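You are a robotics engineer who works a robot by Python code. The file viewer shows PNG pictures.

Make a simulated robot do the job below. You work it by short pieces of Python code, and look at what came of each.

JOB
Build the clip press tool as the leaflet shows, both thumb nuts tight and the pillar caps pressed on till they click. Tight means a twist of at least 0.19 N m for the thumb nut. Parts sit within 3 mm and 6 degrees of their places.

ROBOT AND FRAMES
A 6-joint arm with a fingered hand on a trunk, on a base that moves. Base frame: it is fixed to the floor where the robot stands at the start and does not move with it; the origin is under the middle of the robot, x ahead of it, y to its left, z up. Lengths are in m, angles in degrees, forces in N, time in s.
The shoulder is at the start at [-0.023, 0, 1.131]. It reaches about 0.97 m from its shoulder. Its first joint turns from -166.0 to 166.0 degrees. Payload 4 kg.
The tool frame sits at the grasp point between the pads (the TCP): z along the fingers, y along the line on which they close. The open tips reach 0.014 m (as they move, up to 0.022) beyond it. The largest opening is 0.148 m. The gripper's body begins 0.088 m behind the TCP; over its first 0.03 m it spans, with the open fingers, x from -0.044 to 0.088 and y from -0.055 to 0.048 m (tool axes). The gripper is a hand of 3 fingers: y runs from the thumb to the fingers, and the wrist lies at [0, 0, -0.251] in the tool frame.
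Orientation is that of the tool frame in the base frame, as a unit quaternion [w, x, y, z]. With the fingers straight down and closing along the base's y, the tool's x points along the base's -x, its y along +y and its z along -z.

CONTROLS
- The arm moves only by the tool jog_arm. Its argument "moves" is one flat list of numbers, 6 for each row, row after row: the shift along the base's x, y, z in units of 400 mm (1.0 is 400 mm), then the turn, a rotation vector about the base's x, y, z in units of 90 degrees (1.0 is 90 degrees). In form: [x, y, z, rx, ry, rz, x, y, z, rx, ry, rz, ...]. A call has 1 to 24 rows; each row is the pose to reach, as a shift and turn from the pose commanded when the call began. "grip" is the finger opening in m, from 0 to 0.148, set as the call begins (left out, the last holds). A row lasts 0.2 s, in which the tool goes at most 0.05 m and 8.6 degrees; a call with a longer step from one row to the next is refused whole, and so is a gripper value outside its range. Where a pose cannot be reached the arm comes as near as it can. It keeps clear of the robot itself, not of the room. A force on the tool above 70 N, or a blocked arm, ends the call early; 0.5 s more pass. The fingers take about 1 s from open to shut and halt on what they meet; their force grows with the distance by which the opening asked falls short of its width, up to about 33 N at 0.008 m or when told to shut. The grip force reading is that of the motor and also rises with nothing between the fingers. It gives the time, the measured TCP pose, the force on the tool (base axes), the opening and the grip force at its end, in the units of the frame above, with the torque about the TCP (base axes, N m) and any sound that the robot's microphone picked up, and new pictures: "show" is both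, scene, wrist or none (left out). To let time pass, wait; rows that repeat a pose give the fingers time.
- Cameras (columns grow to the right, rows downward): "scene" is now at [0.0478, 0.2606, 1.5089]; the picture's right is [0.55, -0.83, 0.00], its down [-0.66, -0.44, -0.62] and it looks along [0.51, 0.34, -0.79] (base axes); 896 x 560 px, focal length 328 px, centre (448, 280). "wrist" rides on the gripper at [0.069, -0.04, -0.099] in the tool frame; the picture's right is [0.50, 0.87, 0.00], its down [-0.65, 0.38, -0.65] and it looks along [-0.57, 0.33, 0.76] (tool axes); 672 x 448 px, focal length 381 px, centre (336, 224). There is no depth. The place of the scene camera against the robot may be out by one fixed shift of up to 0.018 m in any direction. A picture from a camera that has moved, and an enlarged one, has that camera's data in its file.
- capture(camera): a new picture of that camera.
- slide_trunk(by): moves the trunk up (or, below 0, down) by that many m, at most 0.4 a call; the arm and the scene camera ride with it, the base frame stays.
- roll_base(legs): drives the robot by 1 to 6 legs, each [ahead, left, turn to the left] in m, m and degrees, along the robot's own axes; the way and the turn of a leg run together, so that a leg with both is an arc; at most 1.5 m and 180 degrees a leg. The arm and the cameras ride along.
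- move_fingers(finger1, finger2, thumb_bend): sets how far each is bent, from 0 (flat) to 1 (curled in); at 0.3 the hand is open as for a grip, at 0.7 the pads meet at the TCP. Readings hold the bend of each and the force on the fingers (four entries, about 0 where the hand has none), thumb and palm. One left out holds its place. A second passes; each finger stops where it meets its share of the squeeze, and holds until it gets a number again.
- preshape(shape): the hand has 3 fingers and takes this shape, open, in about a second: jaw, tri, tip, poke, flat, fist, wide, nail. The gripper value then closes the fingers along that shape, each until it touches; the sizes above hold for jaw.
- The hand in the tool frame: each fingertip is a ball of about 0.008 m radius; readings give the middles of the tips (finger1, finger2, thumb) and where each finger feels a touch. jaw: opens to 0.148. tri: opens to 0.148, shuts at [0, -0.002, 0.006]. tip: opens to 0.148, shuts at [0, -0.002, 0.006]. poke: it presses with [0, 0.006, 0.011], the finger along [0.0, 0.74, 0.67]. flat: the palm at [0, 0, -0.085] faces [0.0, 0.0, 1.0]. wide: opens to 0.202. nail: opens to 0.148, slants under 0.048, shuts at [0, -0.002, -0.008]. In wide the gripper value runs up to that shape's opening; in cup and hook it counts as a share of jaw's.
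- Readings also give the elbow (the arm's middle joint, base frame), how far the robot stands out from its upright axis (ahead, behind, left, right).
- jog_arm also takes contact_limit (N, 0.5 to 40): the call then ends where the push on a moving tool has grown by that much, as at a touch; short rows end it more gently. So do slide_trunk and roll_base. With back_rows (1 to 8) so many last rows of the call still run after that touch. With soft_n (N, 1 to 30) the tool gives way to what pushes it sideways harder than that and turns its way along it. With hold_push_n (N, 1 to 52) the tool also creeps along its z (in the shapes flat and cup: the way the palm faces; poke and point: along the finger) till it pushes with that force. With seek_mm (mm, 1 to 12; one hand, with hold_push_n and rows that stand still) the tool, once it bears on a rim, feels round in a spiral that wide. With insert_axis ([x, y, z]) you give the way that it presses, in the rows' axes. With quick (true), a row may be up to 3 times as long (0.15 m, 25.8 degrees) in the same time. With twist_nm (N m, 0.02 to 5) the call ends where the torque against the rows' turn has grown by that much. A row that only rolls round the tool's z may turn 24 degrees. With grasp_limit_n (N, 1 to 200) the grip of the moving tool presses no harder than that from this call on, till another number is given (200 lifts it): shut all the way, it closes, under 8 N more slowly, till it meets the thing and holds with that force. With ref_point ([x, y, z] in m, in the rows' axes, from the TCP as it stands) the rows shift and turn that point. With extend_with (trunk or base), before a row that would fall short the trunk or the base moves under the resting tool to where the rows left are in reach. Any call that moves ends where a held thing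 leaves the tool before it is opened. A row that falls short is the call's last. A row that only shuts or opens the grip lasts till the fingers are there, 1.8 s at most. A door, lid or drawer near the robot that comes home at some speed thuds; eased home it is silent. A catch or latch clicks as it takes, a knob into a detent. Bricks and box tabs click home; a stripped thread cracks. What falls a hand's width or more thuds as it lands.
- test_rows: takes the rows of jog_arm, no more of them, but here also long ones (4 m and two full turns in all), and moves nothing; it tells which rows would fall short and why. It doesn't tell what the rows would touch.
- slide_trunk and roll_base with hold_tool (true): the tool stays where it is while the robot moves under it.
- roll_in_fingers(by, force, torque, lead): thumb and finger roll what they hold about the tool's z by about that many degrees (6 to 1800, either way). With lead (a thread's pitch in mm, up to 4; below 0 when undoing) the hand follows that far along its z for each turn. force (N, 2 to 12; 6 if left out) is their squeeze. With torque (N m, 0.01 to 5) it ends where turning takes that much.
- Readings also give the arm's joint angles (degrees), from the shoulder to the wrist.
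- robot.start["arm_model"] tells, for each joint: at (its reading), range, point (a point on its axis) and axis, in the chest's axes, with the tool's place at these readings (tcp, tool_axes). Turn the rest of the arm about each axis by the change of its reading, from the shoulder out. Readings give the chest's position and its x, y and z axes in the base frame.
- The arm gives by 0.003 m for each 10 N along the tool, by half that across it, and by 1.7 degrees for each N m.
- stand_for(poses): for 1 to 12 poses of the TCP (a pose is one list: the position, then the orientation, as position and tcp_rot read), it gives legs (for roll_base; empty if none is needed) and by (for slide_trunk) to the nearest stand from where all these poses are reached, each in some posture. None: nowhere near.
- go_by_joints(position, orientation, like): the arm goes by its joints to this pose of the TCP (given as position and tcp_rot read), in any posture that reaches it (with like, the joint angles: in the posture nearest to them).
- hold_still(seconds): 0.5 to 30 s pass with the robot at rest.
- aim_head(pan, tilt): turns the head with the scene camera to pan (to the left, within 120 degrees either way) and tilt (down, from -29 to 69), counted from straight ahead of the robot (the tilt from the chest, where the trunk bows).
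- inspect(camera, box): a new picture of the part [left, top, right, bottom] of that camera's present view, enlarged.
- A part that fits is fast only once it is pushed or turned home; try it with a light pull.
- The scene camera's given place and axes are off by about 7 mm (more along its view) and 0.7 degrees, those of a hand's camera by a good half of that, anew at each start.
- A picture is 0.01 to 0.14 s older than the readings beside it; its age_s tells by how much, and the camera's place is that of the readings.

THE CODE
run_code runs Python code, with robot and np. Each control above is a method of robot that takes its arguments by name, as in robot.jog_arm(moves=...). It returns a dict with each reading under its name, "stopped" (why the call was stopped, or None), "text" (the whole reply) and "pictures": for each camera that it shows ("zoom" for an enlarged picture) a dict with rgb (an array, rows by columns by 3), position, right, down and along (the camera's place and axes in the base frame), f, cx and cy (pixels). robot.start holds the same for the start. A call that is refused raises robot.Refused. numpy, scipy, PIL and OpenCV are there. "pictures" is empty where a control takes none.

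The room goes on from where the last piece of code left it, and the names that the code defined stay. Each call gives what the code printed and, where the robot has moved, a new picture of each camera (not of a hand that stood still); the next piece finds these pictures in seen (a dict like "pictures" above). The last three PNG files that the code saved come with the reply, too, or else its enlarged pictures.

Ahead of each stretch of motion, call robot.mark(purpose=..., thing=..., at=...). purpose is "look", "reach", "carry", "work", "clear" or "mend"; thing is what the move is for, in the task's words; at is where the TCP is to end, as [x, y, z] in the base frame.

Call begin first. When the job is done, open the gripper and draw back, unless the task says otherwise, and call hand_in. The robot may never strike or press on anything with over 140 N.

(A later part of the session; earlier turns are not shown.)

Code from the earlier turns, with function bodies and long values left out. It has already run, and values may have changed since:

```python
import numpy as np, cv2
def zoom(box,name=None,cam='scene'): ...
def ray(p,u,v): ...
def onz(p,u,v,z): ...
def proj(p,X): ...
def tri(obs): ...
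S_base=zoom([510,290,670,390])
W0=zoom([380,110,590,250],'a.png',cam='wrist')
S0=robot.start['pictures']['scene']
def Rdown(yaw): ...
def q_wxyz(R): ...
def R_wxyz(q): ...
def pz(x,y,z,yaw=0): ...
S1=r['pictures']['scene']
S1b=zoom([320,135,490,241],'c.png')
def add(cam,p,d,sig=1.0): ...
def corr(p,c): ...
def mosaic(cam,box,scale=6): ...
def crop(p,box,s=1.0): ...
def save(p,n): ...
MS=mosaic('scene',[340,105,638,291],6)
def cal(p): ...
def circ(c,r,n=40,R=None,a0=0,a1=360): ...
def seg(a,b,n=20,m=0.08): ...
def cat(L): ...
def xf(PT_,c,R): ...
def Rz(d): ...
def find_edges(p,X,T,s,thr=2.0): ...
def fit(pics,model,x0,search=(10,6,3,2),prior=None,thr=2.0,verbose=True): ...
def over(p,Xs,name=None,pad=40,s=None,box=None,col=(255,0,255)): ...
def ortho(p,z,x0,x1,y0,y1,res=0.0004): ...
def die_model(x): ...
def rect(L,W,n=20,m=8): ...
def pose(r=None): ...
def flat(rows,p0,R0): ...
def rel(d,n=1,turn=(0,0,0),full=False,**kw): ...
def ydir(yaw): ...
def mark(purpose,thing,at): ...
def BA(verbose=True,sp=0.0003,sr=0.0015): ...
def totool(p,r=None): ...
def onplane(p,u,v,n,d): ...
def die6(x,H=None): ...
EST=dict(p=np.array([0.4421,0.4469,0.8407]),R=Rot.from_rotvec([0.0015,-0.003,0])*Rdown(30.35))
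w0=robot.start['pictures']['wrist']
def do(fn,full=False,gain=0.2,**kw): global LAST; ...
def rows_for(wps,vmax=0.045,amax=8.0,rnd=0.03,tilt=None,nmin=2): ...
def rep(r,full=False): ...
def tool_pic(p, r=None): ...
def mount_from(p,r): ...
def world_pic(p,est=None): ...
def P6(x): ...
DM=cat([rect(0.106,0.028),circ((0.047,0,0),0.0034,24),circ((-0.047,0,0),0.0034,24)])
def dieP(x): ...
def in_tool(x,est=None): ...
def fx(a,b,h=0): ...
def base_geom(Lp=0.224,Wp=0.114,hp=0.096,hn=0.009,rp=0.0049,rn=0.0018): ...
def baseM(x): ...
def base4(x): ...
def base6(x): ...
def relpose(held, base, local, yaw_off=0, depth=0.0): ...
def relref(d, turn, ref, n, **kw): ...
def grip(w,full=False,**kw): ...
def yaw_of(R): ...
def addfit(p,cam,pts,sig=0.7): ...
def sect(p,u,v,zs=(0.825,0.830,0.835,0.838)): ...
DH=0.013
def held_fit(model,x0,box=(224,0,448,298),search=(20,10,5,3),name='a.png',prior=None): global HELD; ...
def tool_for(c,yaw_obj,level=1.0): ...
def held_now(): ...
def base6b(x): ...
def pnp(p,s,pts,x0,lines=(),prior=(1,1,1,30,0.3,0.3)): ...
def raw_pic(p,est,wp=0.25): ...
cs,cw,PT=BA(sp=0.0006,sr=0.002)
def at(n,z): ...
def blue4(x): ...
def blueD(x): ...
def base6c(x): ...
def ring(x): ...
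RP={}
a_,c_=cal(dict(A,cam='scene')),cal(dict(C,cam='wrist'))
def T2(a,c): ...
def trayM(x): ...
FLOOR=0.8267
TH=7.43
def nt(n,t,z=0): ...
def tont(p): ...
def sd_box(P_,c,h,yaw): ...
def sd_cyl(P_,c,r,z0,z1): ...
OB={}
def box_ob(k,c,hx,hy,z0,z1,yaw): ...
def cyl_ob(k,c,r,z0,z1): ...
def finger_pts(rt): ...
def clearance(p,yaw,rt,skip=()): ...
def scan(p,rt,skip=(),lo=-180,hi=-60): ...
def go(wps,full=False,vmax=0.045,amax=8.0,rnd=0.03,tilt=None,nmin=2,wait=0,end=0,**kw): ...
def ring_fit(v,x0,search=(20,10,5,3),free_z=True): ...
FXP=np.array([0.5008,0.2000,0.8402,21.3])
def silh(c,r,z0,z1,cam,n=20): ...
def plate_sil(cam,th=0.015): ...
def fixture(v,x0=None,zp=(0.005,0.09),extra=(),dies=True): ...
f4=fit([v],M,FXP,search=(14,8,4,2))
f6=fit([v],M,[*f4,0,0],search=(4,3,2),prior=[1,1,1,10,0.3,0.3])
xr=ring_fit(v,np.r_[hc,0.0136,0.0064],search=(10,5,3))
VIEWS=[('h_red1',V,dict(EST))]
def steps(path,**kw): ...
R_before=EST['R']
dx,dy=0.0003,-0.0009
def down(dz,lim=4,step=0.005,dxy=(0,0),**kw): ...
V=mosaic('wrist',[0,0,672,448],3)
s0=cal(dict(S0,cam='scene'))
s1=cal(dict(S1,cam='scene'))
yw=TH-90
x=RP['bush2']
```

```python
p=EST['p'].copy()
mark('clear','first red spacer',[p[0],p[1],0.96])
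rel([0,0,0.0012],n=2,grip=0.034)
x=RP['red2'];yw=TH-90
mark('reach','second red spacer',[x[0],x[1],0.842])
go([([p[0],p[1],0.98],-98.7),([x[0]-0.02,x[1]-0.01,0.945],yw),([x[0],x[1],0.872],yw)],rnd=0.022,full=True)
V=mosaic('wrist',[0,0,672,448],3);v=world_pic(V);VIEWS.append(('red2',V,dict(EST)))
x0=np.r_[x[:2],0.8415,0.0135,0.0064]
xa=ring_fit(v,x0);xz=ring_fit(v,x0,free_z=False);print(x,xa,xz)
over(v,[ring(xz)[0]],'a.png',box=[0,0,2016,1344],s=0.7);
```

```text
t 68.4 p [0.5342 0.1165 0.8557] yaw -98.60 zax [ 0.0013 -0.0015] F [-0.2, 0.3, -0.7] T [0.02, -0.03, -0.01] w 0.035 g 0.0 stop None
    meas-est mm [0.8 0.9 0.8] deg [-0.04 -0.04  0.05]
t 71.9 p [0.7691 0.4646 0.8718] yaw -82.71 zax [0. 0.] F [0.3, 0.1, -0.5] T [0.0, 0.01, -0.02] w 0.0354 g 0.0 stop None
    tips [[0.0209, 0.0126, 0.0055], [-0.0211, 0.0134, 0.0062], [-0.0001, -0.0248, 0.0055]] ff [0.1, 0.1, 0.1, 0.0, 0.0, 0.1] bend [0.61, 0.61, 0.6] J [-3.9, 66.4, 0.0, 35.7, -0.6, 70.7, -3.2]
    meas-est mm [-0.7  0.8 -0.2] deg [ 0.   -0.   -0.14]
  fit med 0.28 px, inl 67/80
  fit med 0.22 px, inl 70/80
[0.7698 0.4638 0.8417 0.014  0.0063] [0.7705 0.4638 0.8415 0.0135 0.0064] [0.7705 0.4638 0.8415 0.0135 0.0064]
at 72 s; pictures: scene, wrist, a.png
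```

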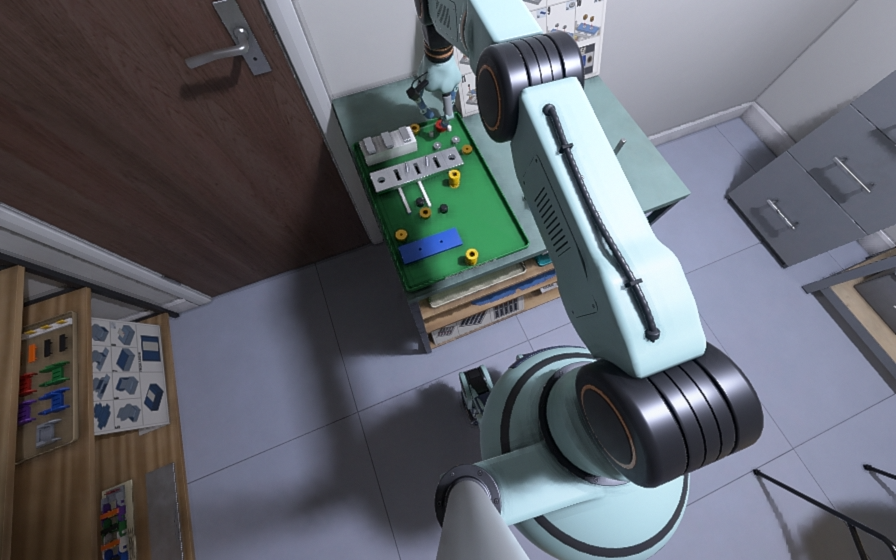

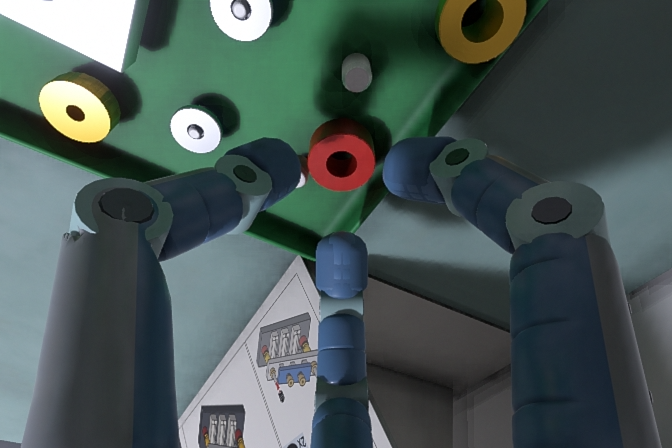

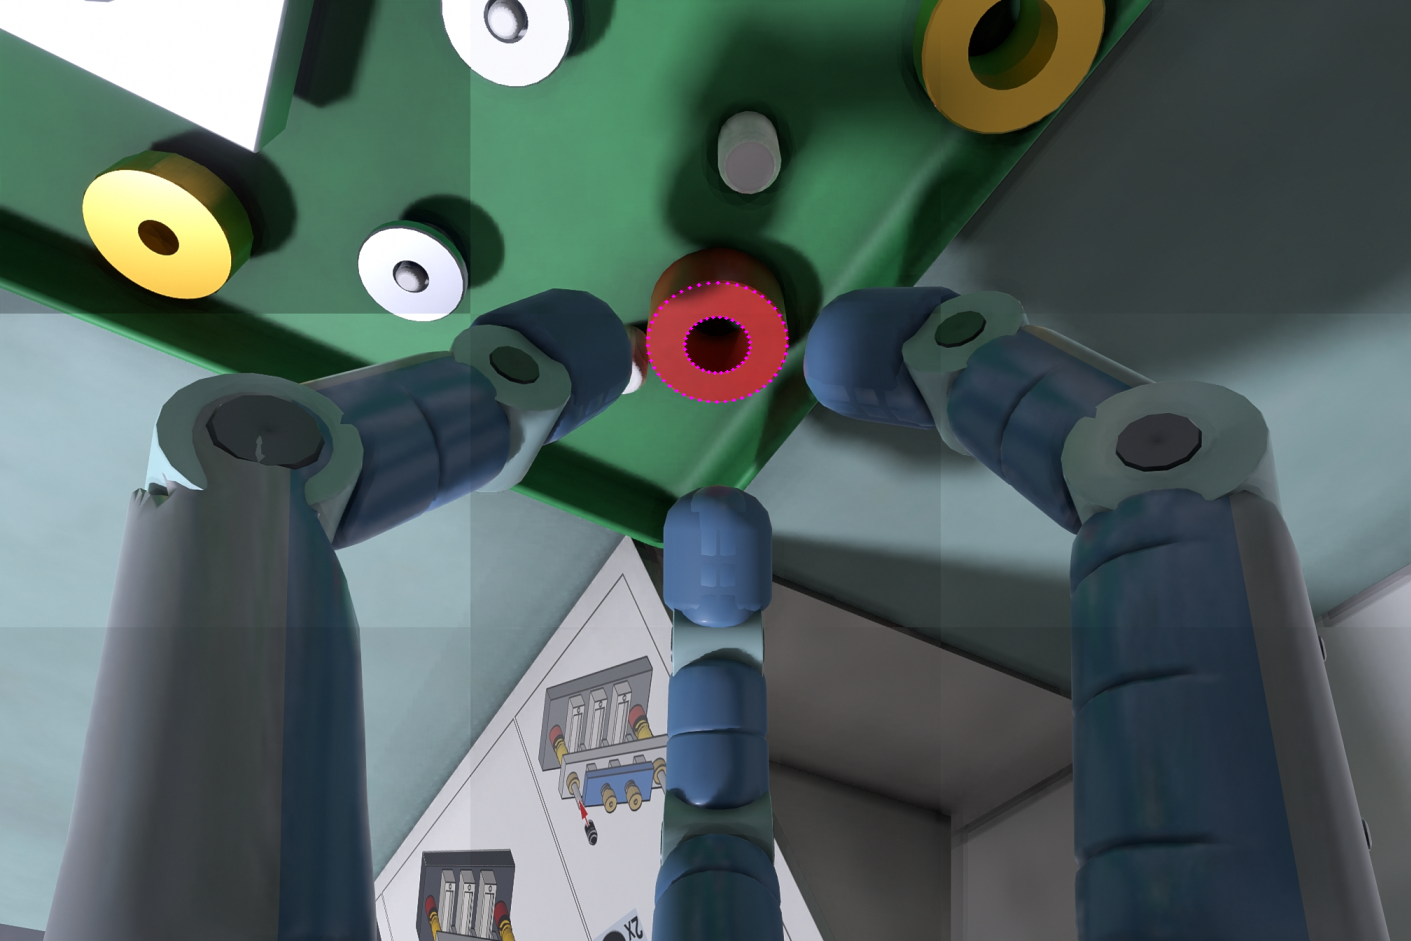

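```python
go([([0.7704,0.4632,0.8418],yw)],vmax=0.012)
r=rel([0,0,0],n=5,grip=0.0,grasp_limit_n=8,full=True)
V=mosaic('wrist',[224,75,448,298],3);v=world_pic(V);VIEWS.append(('red2g',V,dict(EST)))
xz2=ring_fit(v,np.r_[xz[:3],0.0136,0.0064],free_z=False);h=in_tool(np.r_[xz2[:3],0,0,0])[0];print(xz2,h)
assert 0.02<r['gripper_width']<0.03 and np.abs(h[:2]).max()<0.003
ty=FXP[3]-60;tp=fx(0,0.09,0.096+0.005+0.0148)+[-0.0003,-0.0003,0];print(tp)
mark('carry','second red spacer',[tp[0],tp[1],0.855])
p=EST['p'].copy()
go([([p[0]-0.002,p[1],0.90],yw),([p[0]-0.12,p[1]-0.08,0.975],yw+18),([tp[0],tp[1],0.975],ty),(tp,ty)],rnd=0.025,full=True)
def hover_check(name,side,h,rr,zp=(0.005,0.09),extra=()):
    global V,v,f4,f6,xr
    V=mosaic('wrist',[0,0,672,448],3);v=world_pic(V);VIEWS.append((name,V,dict(EST)))
    M=fixture(v,zp=zp,extra=extra)
    f4=fit([v],M,FXP,search=(14,8,4,2));f6=fit([v],M,[*f4,0,0],search=(4,3,2),prior=[1,1,1,10,0.3,0.3]);print(f4,f6)
    hc=EST['R'].apply(h)+EST['p']
    xr=ring_fit(v,np.r_[hc,rr],search=(10,5,3),free_z=False);print('ring',xr,'tool',in_tool(np.r_[xr[:3],0,0,0])[0],'TCP',EST['p'])
    for b in(f4,f6):
        c,R=P6(np.r_[b,0,0][:6]);print('pillar top',c+R.apply([0,0.09*side,0.096]))
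    over(v,[M(f6)[0],ring(xr)[0]],'a.png',box=[0,0,2016,1344],s=0.7)
hover_check('h_red2',1,h,(0.0136,0.0064))
```

```text
t 73.1 p [0.7703 0.4631 0.8409] yaw -82.71 zax [0.0028 0.0002] F [0.0, 0.4, -0.5] T [0.0, -0.01, -0.01] w 0.0355 g 0.0 stop None
    {'touch': [None, [-0.0265, 0.0228, 0.0041], None]}
    meas-est mm [-0.1 -0.1 -0.9] deg [ 0.01 -0.16 -0.14]
t 75.0 p [0.7711 0.4623 0.8416] yaw -82.71 zax [0.0028 0.0002] F [-1.0, -0.9, -0.3] T [0.0, 0.0, 0.0] w 0.0259 g 6.0 stop None
    {'mean force': [0.09, 0.16, 0.36], 'touch': [[0.0122, 0.0073, 0.0058], [-0.0111, 0.006, 0.0053], [0.0012, -0.0142, 0.0051]]}
    tips [[0.0174, 0.0092, 0.0051], [-0.0156, 0.0103, 0.0059], [-0.0001, -0.0199, 0.005]] ff [4.3, 4.8, 0.1, 0.0, 4.7, 0.1] bend [0.64, 0.64, 0.63] J [-3.8, 69.7, 0.0, 34.0, -0.6, 69.0, -3.4]
    meas-est mm [ 0.7 -0.9 -0. ] deg [ 0.01 -0.13 -0.11]
  fit med 0.54 px, inl 54/80
[0.7695 0.4648 0.8415 0.0135 0.0064] [ 0.0019 -0.0008  0.0001]
[0.4678 0.2836 0.956 ]
t 77.9 p [0.4695 0.2832 0.9558] yaw -38.79 zax [0.0032 0.0031] F [0.3, 0.4, -0.4] T [-0.04, 0.0, 0.01] w 0.0256 g 5.6 stop None
    {'touch': [[0.0121, 0.0076, 0.0054], [-0.0113, 0.0063, 0.004], [-0.0003, -0.0131, 0.0049]]}
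    tips [[0.0174, 0.0092, 0.0051], [-0.0165, 0.0088, 0.0055], [-0.0001, -0.0199, 0.005]] ff [3.9, 4.5, 0.0, 0.1, 4.6, 0.0] bend [0.64, 0.64, 0.63] J [18.5, 16.9, 0.0, 118.9, 3.9, 37.2, -72.7]
    meas-est mm [ 1.7 -0.4 -0.2] deg [ 0.18 -0.18 -0.09]
  fit med 0.57 px, inl 161/484
  fit med 0.54 px, inl 194/484
[ 0.5008  0.1996  0.8403 21.3064] [ 0.5006  0.2003  0.8418 21.418   0.5176 -0.7695]
  fit med 0.40 px, inl 62/80
ring [0.4662 0.2842 0.9558 0.0135 0.0064] tool [ 0.002  -0.0007  0.0001] TCP [0.4681 0.2835 0.956 ]
pillar top [0.4681 0.2834 0.9363]
pillar top [0.4665 0.2832 0.9381]
at 78 s; pictures: scene, wrist, a.png
```

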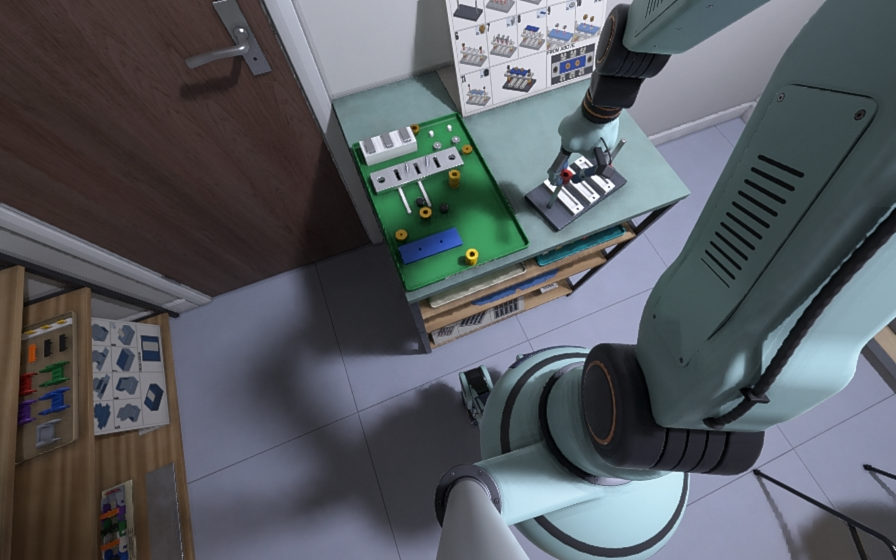

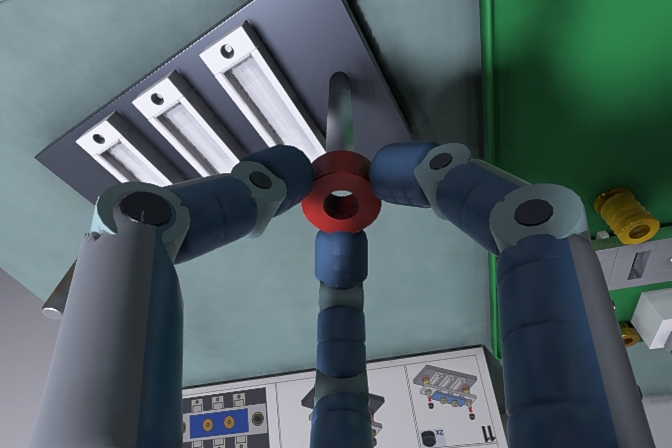

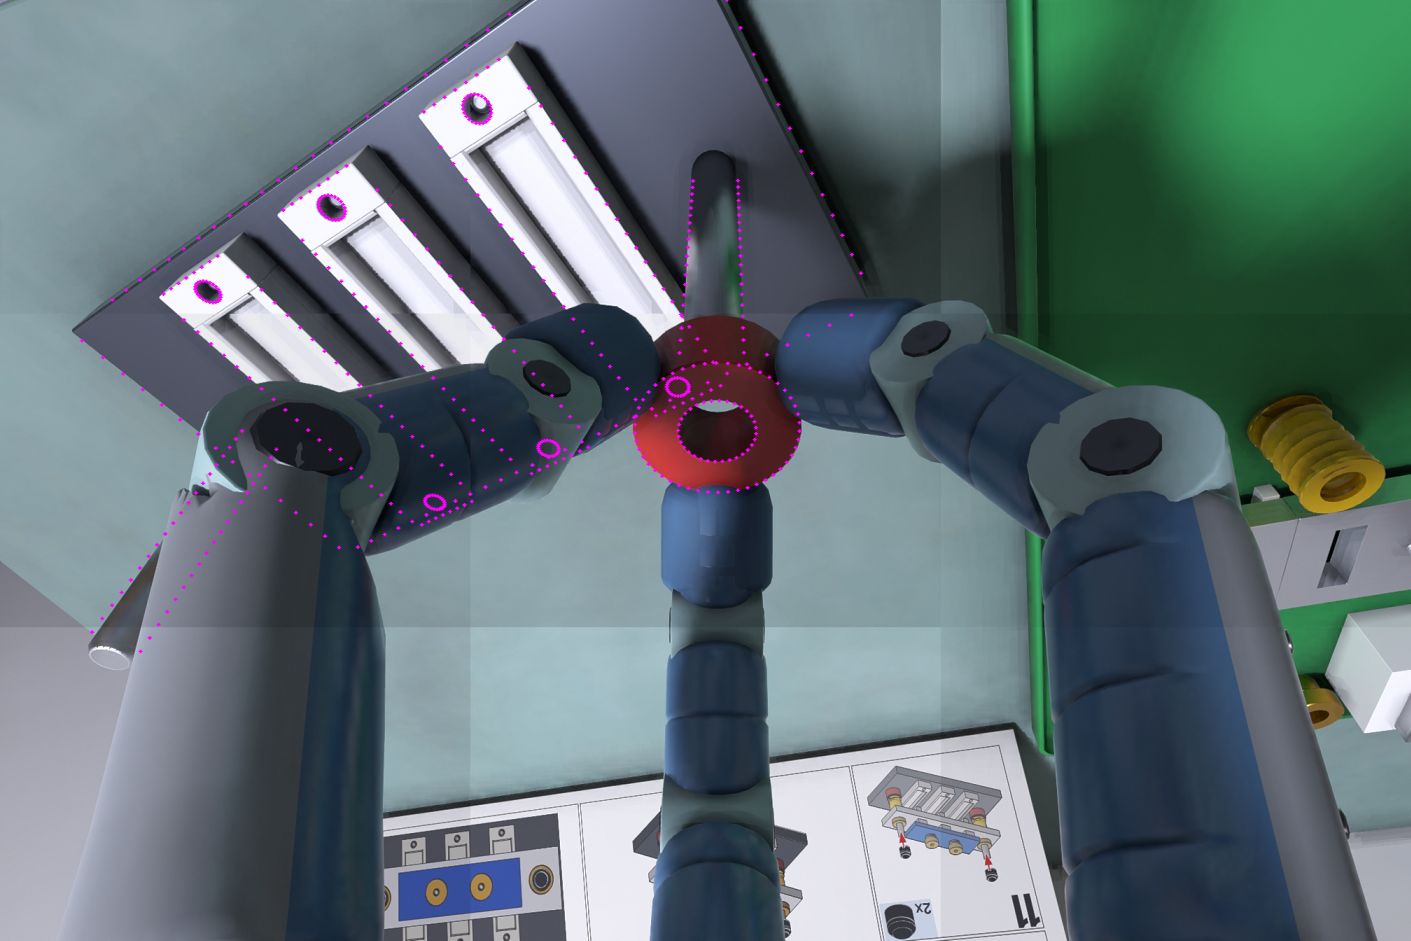

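```python
r=down(EST['p'][2]-0.854,lim=5,dxy=(0.0005,-0.0005))
V=mosaic('wrist',[0,0,672,448],3);v=world_pic(V);VIEWS.append(('dn_red2',V,dict(EST)))
save(crop(V,[0,0,2016,1344],0.7),'a.png')
```

```text
t 82.6 p [0.4688 0.2828 0.8541] yaw -38.79 zax [0.0032 0.0031] F [-0.4, -0.8, 2.8] T [0.01, 0.02, 0.01] w 0.0254 g 7.4 stop None
    {'touch': [[0.0123, 0.0074, 0.0057], [-0.0106, 0.0059, 0.0056], [-0.0001, -0.0141, 0.0054]]}
    tips [[0.0167, 0.0103, 0.0058], [-0.0165, 0.0088, 0.0055], [-0.0001, -0.0199, 0.005]] ff [4.4, 4.8, 0.0, 0.0, 4.8, 0.1] bend [0.64, 0.64, 0.63] J [18.1, 30.1, 0.0, 119.9, 5.8, 23.1, -74.4]
    meas-est mm [ 0.2 -0.2  0.1] deg [ 0.14 -0.15 -0.07]
    went 101.9 of 102.0 mm
at 83 s; pictures: scene, wrist, a.png
```

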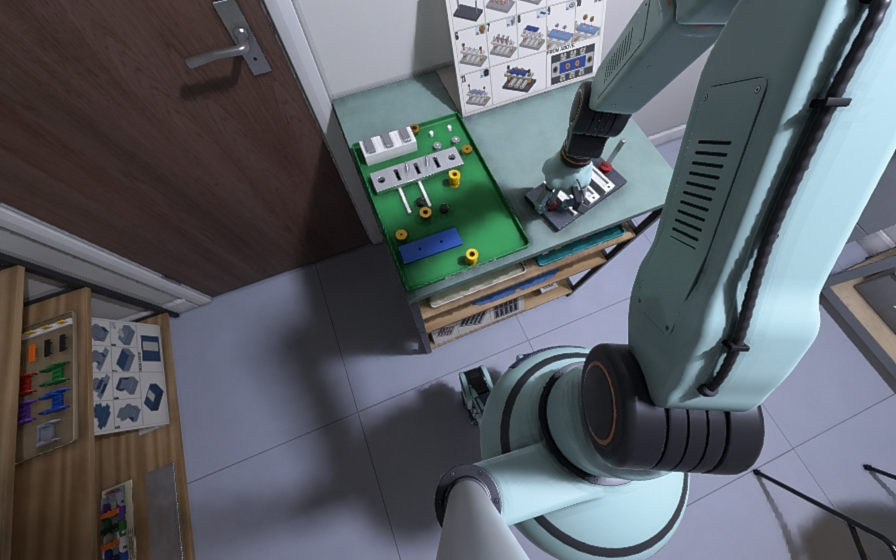

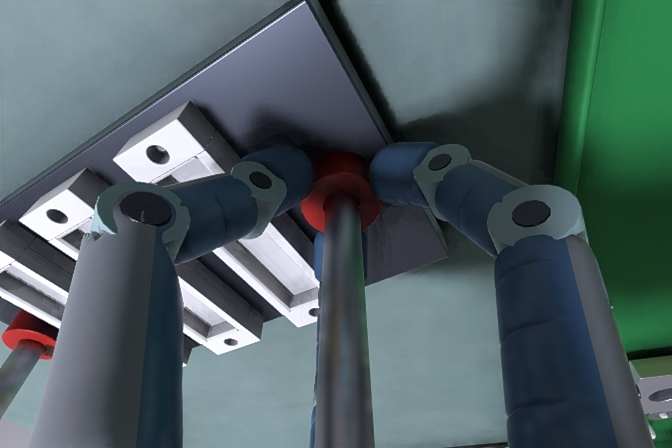

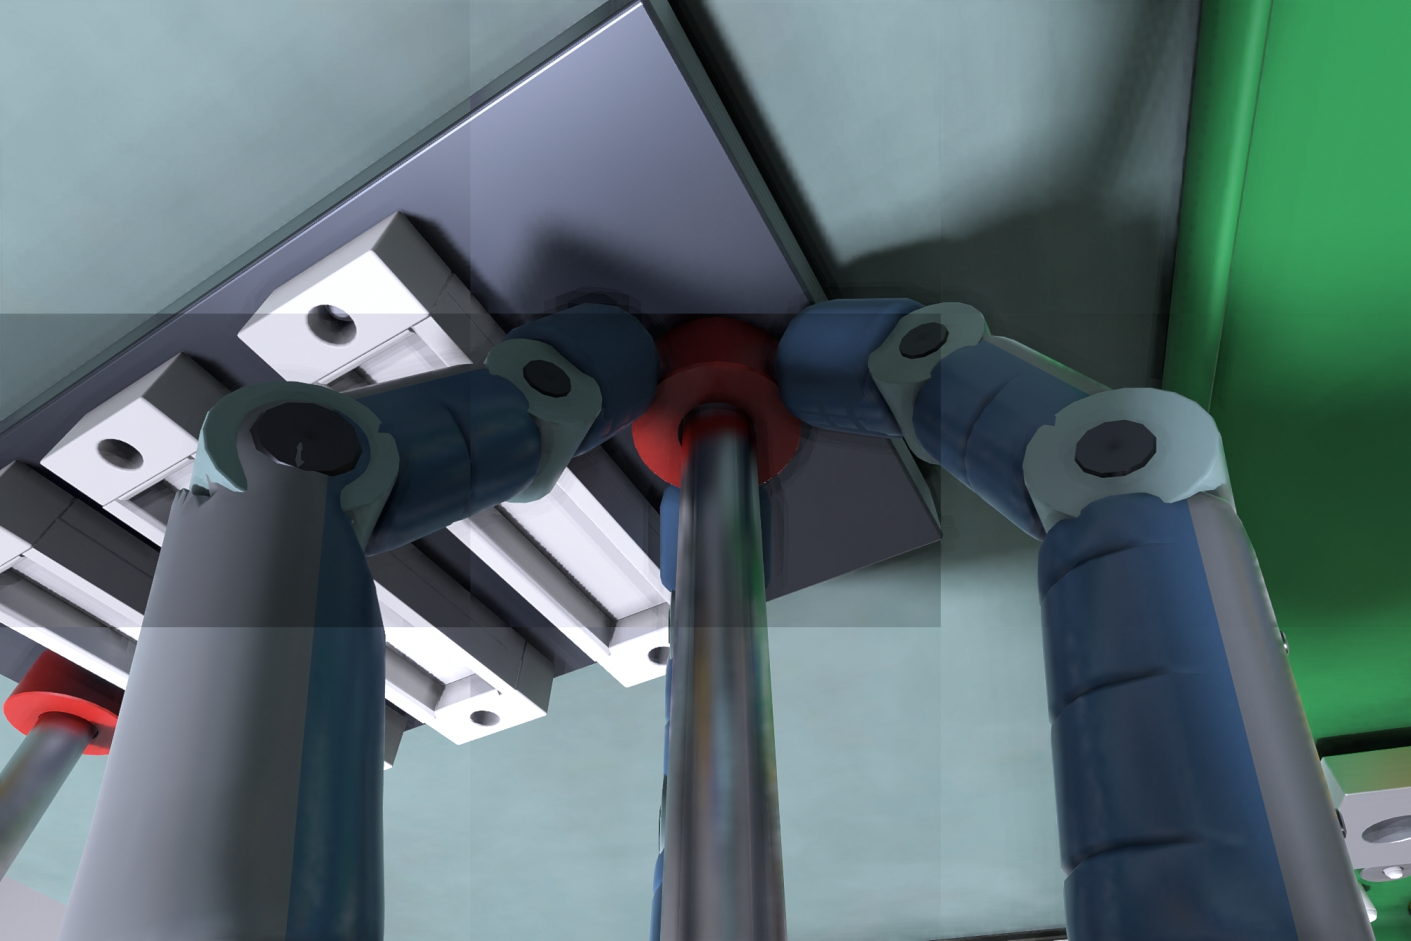

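```python
PL=np.array([0.4686,0.2830])
for k in('red1','red2'): OB.pop(k)
p=EST['p'].copy()
mark('clear','second red spacer',[p[0],p[1],0.96])
rel([0,0,0.0012],n=2,grip=0.034)
x=RP['spr1'];yw=-42
mark('reach','first spring',[x[0],x[1],0.856])
go([([p[0],p[1],0.98],-38.7),([x[0]+0.01,x[1]-0.02,0.95],yw),([x[0],x[1],0.892],yw)],rnd=0.022,full=True)
def look_ring(name,x0,box=(224,0,448,298),pad=150):
    global V,v
    V=mosaic('wrist',box,3);v=world_pic(V);VIEWS.append((name,V,dict(EST)))
    xa=ring_fit(v,x0);xz=ring_fit(v,x0,free_z=False);print(name,x0[:3],'free z',xa[:3],'fixed z',xz,'tool',in_tool(np.r_[xz[:3],0,0,0])[0])
    over(v,[ring(xz)[0]],'a.png',pad=pad);return xz
xz=look_ring('spr1',np.r_[x[:2],0.8627,0.0125,0.0066])
```

```text
t 83.7 p [0.4683 0.2842 0.8554] yaw -38.79 zax [0.0032 0.0031] F [0.3, -0.2, -0.2] T [0.02, -0.01, -0.03] w 0.035 g 0.1 stop None
    meas-est mm [-0.4  1.3  0.2] deg [ 0.11 -0.12 -0.06]
t 86.4 p [0.3884 0.4927 0.8937] yaw -41.94 zax [-0.0059 -0.0042] F [-0.2, -0.1, 0.0] T [-0.04, 0.0, 0.0] w 0.0351 g 0.1 stop None
    tips [[0.0202, 0.0122, 0.0046], [-0.0217, 0.0117, 0.0058], [-0.0006, -0.0241, 0.0053]] ff [0.1, 0.1, 0.1, 0.0, 0.1, 0.0] bend [0.61, 0.61, 0.6] J [-13.7, 17.2, 0.0, 136.9, -5.6, 19.4, -29.0]
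    meas-est mm [ 0.6 -0.7  1.7] deg [-0.24  0.34  0.06]
  fit med 0.36 px, inl 63/80
  fit med 0.33 px, inl 64/80
spr1 [0.3878 0.4934 0.8627] free z [0.3885 0.4942 0.8618] fixed z [0.3882 0.4943 0.8627 0.0122 0.0067] tool [0.0005 0.001  0.0296]
at 86 s; pictures: scene, wrist, a.png
```

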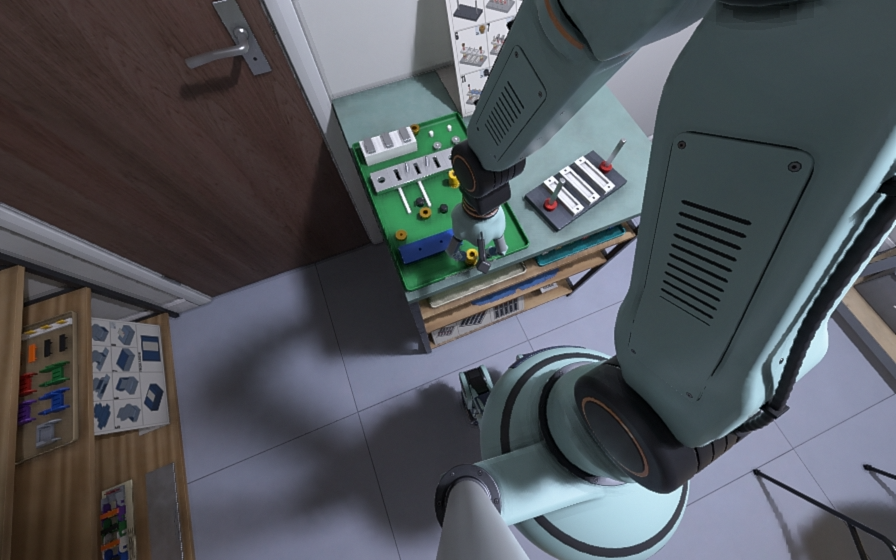

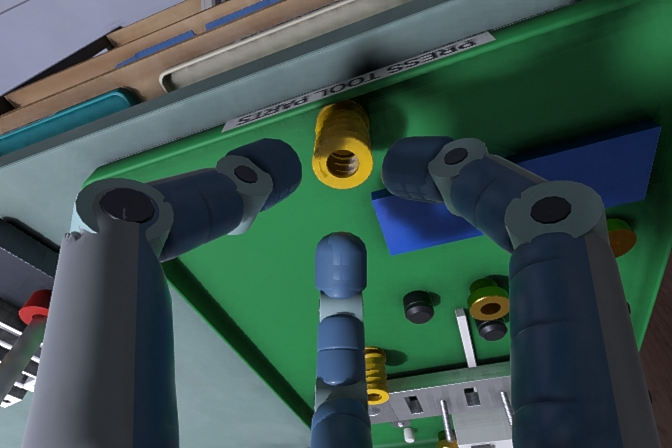

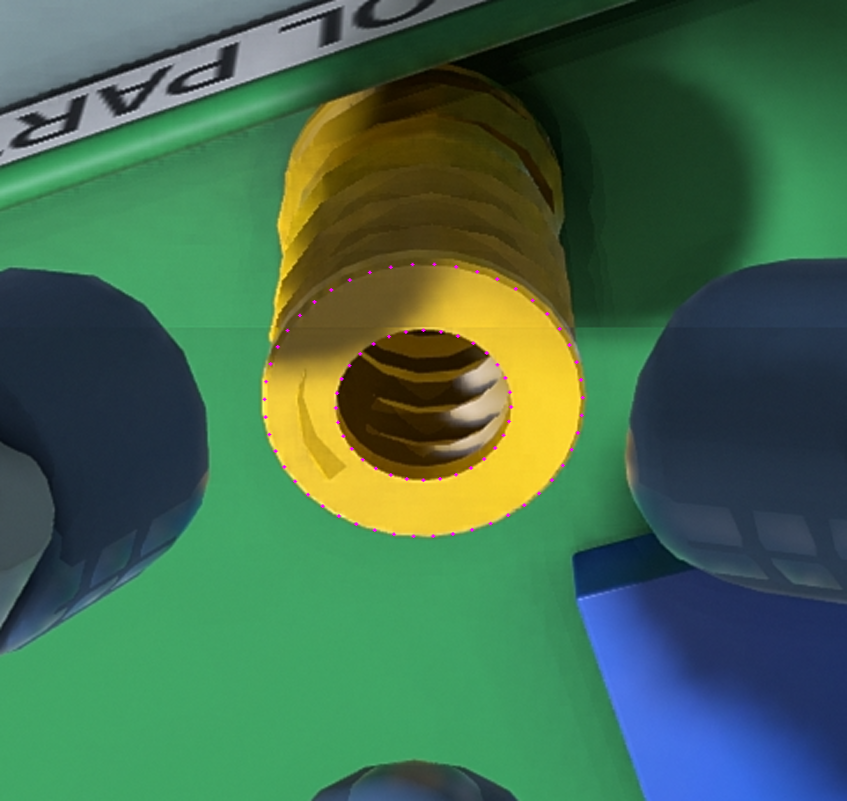

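```python
go([([0.3887,0.4937,0.856],yw)],vmax=0.012)
r=rel([0,0,0],n=5,grip=0.0,grasp_limit_n=8,full=True)
xz2=look_ring('spr1g',np.r_[xz[:3],0.0122,0.0067],box=(224,75,448,298));h=in_tool(np.r_[xz2[:3],0,0,0])[0]
assert 0.018<r['gripper_width']<0.028 and np.abs(h[:2]).max()<0.003
hb=EST['p'][2]-FLOOR
ty=-42;tp=np.r_[PL,0.9362+0.005+hb];print(tp)
mark('carry','first spring',[tp[0],tp[1],0.884])
p=EST['p'].copy()
go([([p[0],p[1],0.93],yw),([tp[0]-0.02,tp[1]+0.05,0.99],ty),([tp[0],tp[1],0.988],ty),(tp,ty)],rnd=0.025,full=True)
def fixture(v,x0=None,zp=(0.005,0.09),extra=(),dies=True):
    x0=FXP if x0 is None else x0
    cam=Rz(-x0[3]).apply(v['position']-x0[:3])
    L=[plate_sil(cam,0.0)]+[silh((0,s*0.09),0.0058,*zp,cam) for s in(1,-1)]+list(extra)
    if dies: L+=[xf(DM,(0,b,DH),Rz(0)) for b in(-0.05,0,0.05)]
    G=cat(L)
    return lambda x:xf(G,*P6(np.r_[x,0,0][:6]))
hover_check('h_spr1',1,h,(0.0122,0.0067),zp=(0.02,0.09))
S9=mosaic('scene',[500,120,649,213],6);save(S9,'b.png')
```

```text
t 87.7 p [0.3882 0.4927 0.8553] yaw -41.94 zax [-0.007  -0.0016] F [0.5, -0.7, 0.2] T [-0.04, 0.03, -0.02] w 0.0351 g 0.0 stop None
    meas-est mm [-0.5 -1.  -0.7] deg [-0.09  0.4   0.06]
t 89.7 p [0.3883 0.4927 0.8554] yaw -41.94 zax [-0.0052 -0.0023] F [0.2, -0.4, -1.1] T [0.01, -0.01, 0.02] w 0.0237 g 5.8 stop None
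    {'mean force': [0.3, -0.02, 0.12], 'touch': [[0.0099, 0.0045, 0.0052], [-0.0101, 0.0057, 0.0062], [-0.0001, -0.0132, 0.0049]]}
    tips [[0.015, 0.008, 0.005], [-0.0149, 0.0092, 0.0062], [0.0, -0.0188, 0.0048]] ff [4.1, 4.3, 0.0, 0.0, 3.9, 0.1] bend [0.65, 0.65, 0.63] J [-13.6, 23.5, 0.0, 136.6, -7.9, 13.3, -26.8]
    meas-est mm [-0.3 -0.8 -0.5] deg [-0.11  0.22  0.05]
  fit med 0.45 px, inl 60/80
  fit med 0.29 px, inl 64/80
spr1g [0.3882 0.4943 0.8627] free z [0.387  0.4932 0.8627] fixed z [0.3871 0.4933 0.8627 0.0122 0.0067] tool [ 0.0011 -0.0011 -0.0069]
[0.4686 0.283  0.9703]
t 91.9 p [0.4673 0.2824 0.9696] yaw -41.94 zax [0. 0.] F [-0.6, -0.3, -1.0] T [0.0, 0.01, -0.02] w 0.0224 g 6.0 stop None
    {'touch': [[0.0103, 0.0048, 0.0049], [-0.0096, 0.0056, 0.0055], [0.0002, -0.0121, 0.0049]]}
    tips [[0.015, 0.008, 0.005], [-0.015, 0.0076, 0.0059], [0.0, -0.0188, 0.0048]] ff [4.8, 5.2, 0.1, 0.0, 4.8, 0.0] bend [0.65, 0.65, 0.63] J [18.6, 15.5, 0.0, 118.1, 3.5, 39.6, -69.2]
    meas-est mm [-1.3 -0.6 -0.7] deg [-0.    0.    0.06]
  fit med 0.86 px, inl 163/484
  fit med 0.69 px, inl 190/484
[ 0.5016  0.1997  0.8405 21.2456] [ 0.5017  0.1997  0.8405 21.2549 -0.0872 -0.5305]
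  fit med 0.33 px, inl 65/80
ring [0.4667 0.2828 0.9771 0.0121 0.0067] tool [ 0.0011 -0.0012 -0.0069] TCP [0.4683 0.2829 0.9701]
pillar top [0.469  0.2836 0.9365]
pillar top [0.4682 0.2837 0.9361]
at 92 s; pictures: scene, wrist, a.png, b.png
```

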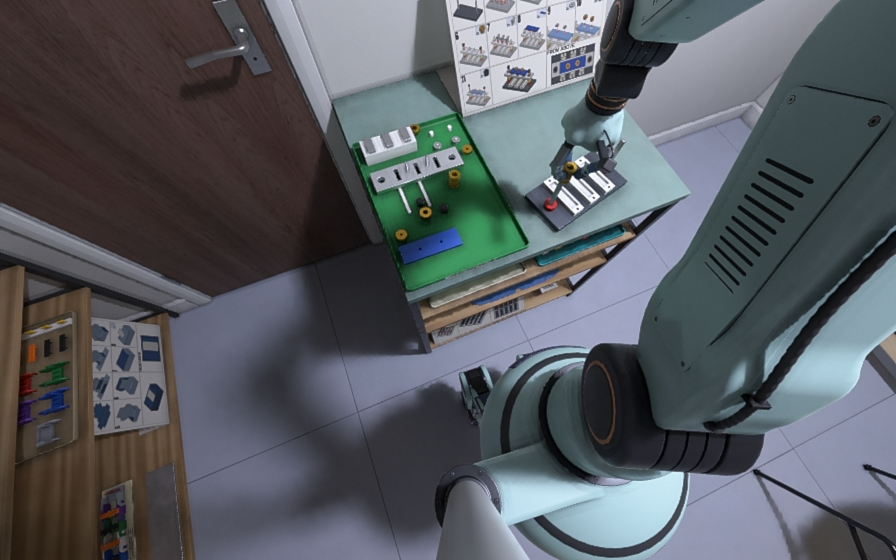

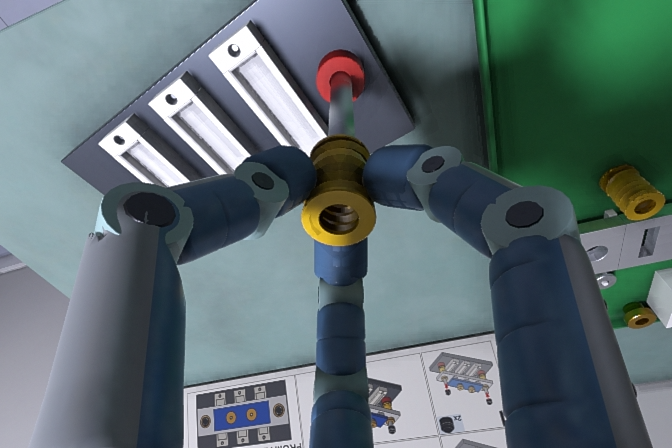

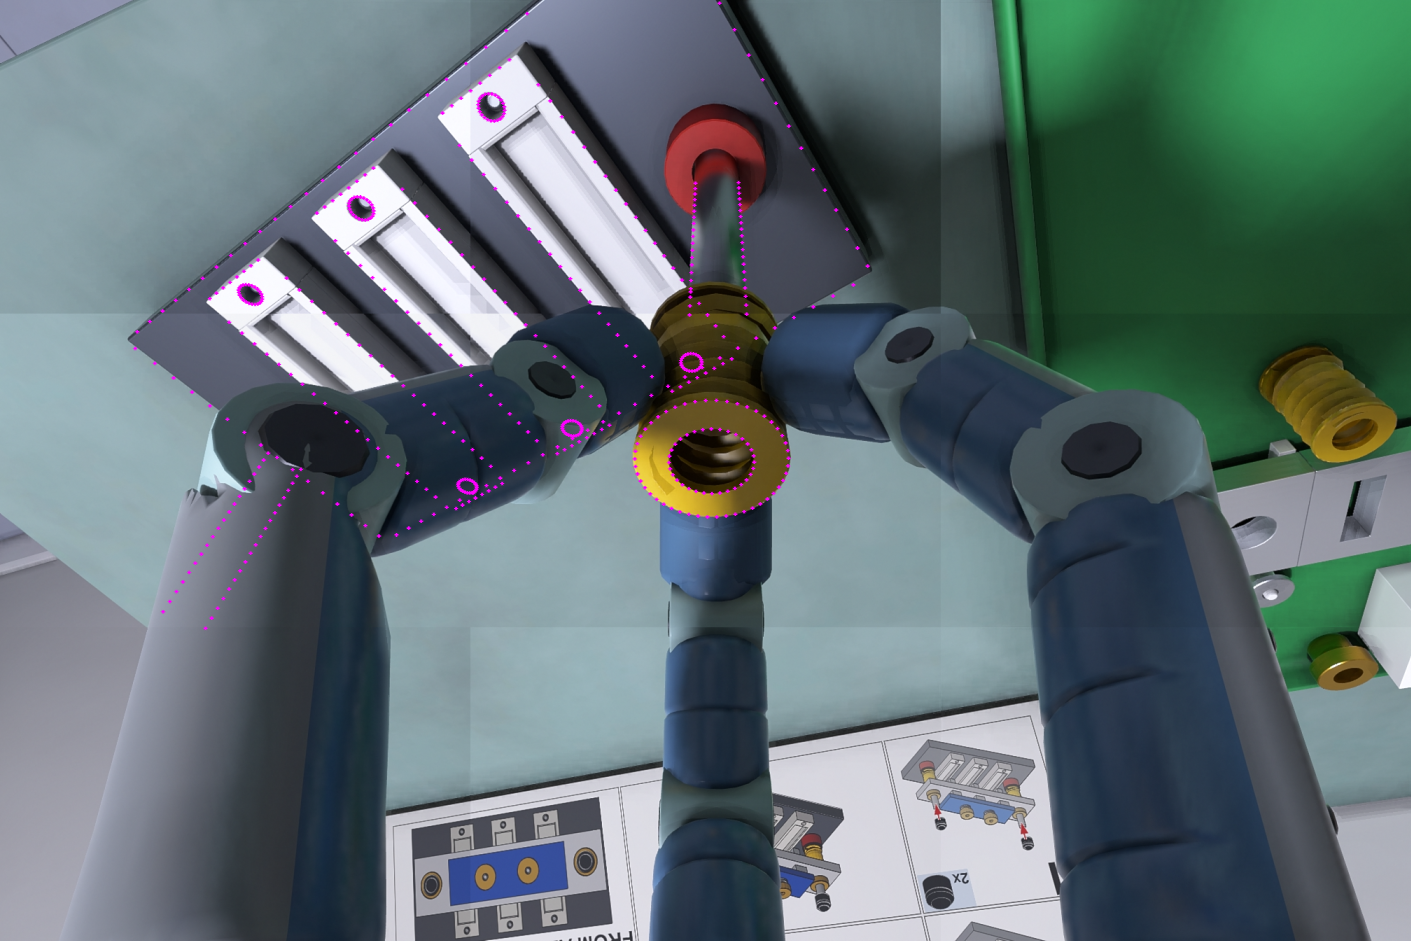

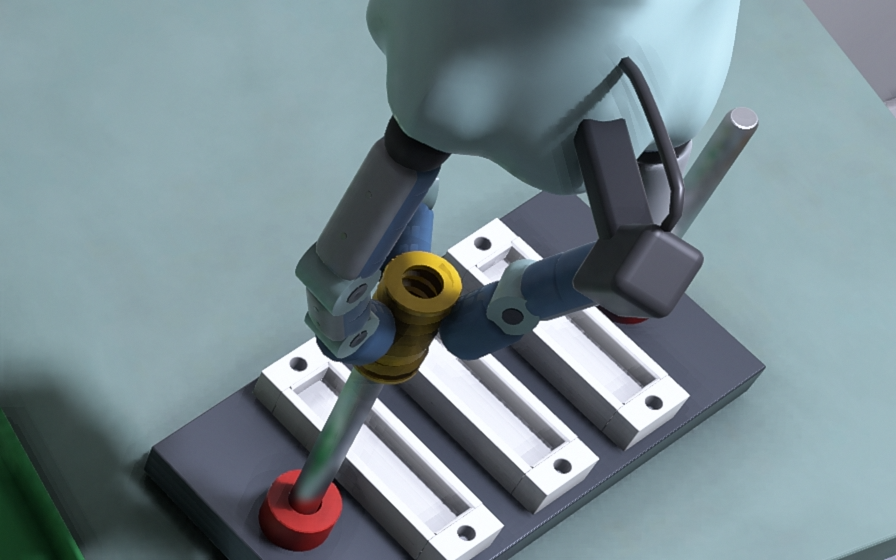

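```python
def finger_spheres(est,rt):
    F=finger_pts(rt);F[:,3]+=0.0035
    F=np.concatenate([F,(F[:-1]+F[1:])[np.arange(len(F)-1)%21!=20]/2])
    return est['R'].apply(F[:,:3])+est['p'],F[:,3]
def vis_mask(cam,X,spheres=None,obs=()):
    d=cam-X;L=np.linalg.norm(d,axis=1);d=d/L[:,None];ok=np.ones(len(X),bool)
    if spheres is not None:
        C_,R_=spheres;w=C_[None]-X[:,None];t=np.clip((w*d[:,None]).sum(-1),0,L[:,None])
        ok&=(np.linalg.norm(w-t[...,None]*d[:,None],axis=-1)>R_[None]).all(1)
    ts=np.arange(0.003,0.2,0.002);Q=(X[:,None]+d[:,None]*ts[None,:,None]).reshape(-1,3);valid=(ts[None]<L[:,None])
    for o in obs:
        s=(sd_box(Q,*o[1:]) if o[0]=='b' else sd_cyl(Q,*o[1:])).reshape(len(X),-1)
        ok&=~((s<-0.0007)&valid).any(1)
    return ok
def fix_geom(d,cam,zlo=0.02,dies=3):
    Lp_,Wp_,dh,rp,hp=d[:5]
    L=[rect(Wp_,Lp_,16,30)]+[silh((0,s*0.09),rp,zlo,0.09,cam) for s in(1,-1)]+[circ((0,s*0.09,hp),0.0049,24) for s in(1,-1)]
    if dies: L+=[xf(DM,(0,b,dh),Rz(0)) for b in(-0.05,0,0.05)]
    else: L+=[circ((a,b,0.009),0.002,10) for a in(0.047,-0.047) for b in(-0.05,0,0.05)]
    return cat(L)
VD={n:(V_,e) for n,V_,e in VIEWS}
fixobs=[OB[k] for k in('pilL','pilR','die-1','die0','die1')]
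JV=[]
for n,rt,hr in[('h_red1',0.02,(0.016,-0.015,0)),('on_red1',0.02,(0.016,-0.015,0)),('dn_red1',0.02,(0.016,-0.015,0)),('h_red2',0.02,(0.016,-0.015,0)),('dn_red2',0.02,(0.016,-0.015,0)),('h_spr1',0.018,(0.015,-0.03,0.007))]:
    V_,e=VD[n];JV.append(dict(n=n,cam='wrist',raw=raw_pic(V_,e),sph=finger_spheres(e,rt),obs=fixobs+[('c',e['p'],hr[0],e['p'][2]+hr[1],e['p'][2]+hr[2])],dies=3))
for n,p in[('W0',dict(W0,cam='wrist')),('MS',MS),('S1b',dict(S1b,cam='scene')),('Sb',dict(S_base,cam='scene'))]:
    JV.append(dict(n=n,cam=p['cam'],raw=p,sph=None,obs=fixobs[:2],dies=0))
def joint(x,searches):
    nv=len(JV)
    x0=np.r_[cw,cs[:6],FXP,0.2234,0.1154,0.013,0.0058,0.096,np.zeros(6*nv)]
    pri=np.r_[[.0008]*3,[.004]*3,[.002]*3,[.003]*3,[.002,.002,.002,0.5],[.002]*5,np.tile([.0005]*3+[.002]*3,nv)]
    if x is None: x=x0.copy()
    def pic(x,i):
        j=JV[i];c=(x[:6] if j['cam']=='wrist' else np.r_[x[6:12],cs[6:]]).copy();c[:6]+=x[21+6*i:27+6*i]
        return corr(j['raw'],c)
    def geom(x,i,p):
        cam=Rz(-x[15]).apply(p['position']-x[12:15]);return xf(fix_geom(x[16:21],cam,dies=JV[i]['dies']),x[12:15],Rz(x[15]))
    for s in searches:
        Es=[]
        for i,j in enumerate(JV):
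            p=pic(x,i)
            if '_sm' in j: p['_sm']=j['_sm']
            X,T=geom(x,i,p);e,n,ok=find_edges(p,X,T,s);j['_sm']=p['_sm']
            ok&=vis_mask(p['position'],X,j['sph'],j['obs'])&((X-p['position'])@p['along']>0.02);Es.append((e,n,ok))
        def r_i(x,i):
            p=pic(x,i);e,n,ok=Es[i];return (((proj(p,geom(x,i,p)[0])-e)*n).sum(1))[ok]
        for it in range(6):
            H=np.diag(1/pri**2);b=-(x-x0)/pri**2
            for i in range(nv):
                r0=r_i(x,i);idx=list(range(21))+list(range(21+6*i,27+6*i));J=np.zeros((len(r0),len(idx)))
                for a,k in enumerate(idx):
                    y=x.copy();y[k]+=1e-6;J[:,a]=(r_i(y,i)-r0)/1e-6
                w=1/(1+(r0/max(0.7,s/4))**2)/2.0**2
                H[np.ix_(idx,idx)]+=J.T@(J*w[:,None]);b[idx]-=J.T@(w*r0)
            x=x+np.linalg.solve(H,b)
    for i,j in enumerate(JV):
        r0=r_i(x,i);print(j['n'],len(r0),'med %.2f'%np.median(np.abs(r0)),np.round(x[21+6*i:27+6*i]*1000,1))
    sd=np.sqrt(np.diag(np.linalg.inv(H)))
    print('cw',x[:6],'was',cw,'sd',sd[:6]);print('cs',x[6:12],'was',cs[:6]);print('FXP',x[12:16],'dims',x[16:21])
    return x,pic,geom,Es
import time;t0=time.time()
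xj,picj,geomj,Es=joint(None,(10,6,4,3));print(time.time()-t0)
for i,nm in((4,'a.png'),(5,'b.png')):
    p=picj(xj,i);over(p,[geomj(xj,i,p)[0][Es[i][2]]],nm,box=[0,0,2016,1344],s=0.7)
```

```text
h_red1 135 med 0.31 [ 0.1 -0.3  0.5  0.2  0.  -0.5]
on_red1 154 med 0.39 [-0.2 -0.3  0.6 -0.3 -0.7 -0.6]
dn_red1 155 med 0.50 [-0.1  0.3 -0.   0.3 -0.7  0.1]
h_red2 234 med 0.46 [ 0.   0.1  0.2 -0.1 -0.  -0.1]
dn_red2 179 med 0.45 [-0.1  0.1 -0.5  0.1 -0.3 -0. ]
h_spr1 236 med 0.49 [ 0.4 -0.1 -0.4  1.1 -0.2 -0.2]
W0 274 med 0.29 [-0.1  0.3 -0.1 -1.   1.6  1.4]
MS 278 med 0.23 [-0.   0.  -0.  -0.5  0.2 -0.3]
S1b 275 med 0.28 [-0.1 -0.1  0.   0.1 -0.6  0.5]
Sb 275 med 0.28 [ 0.1  0.   0.  -0.2  0.5  0.3]
cw [-0.0006 -0.0005 -0.0049 -0.0053 -0.0056 -0.0054] was [-0.0008 -0.0008 -0.0052 -0.0065 -0.0046 -0.0056] sd [0.0004 0.0005 0.0006 0.0012 0.0012 0.0013]
cs [-0.0046  0.0013 -0.0032 -0.009   0.0036 -0.0049] was [-0.0041  0.0029 -0.0035 -0.0076  0.0034 -0.0058]
FXP [ 0.5011  0.2001  0.8402 21.3975] dims [0.2227 0.1152 0.0133 0.006  0.0958]
4.013926982879639
at 92 s; pictures: a.png, b.png
```

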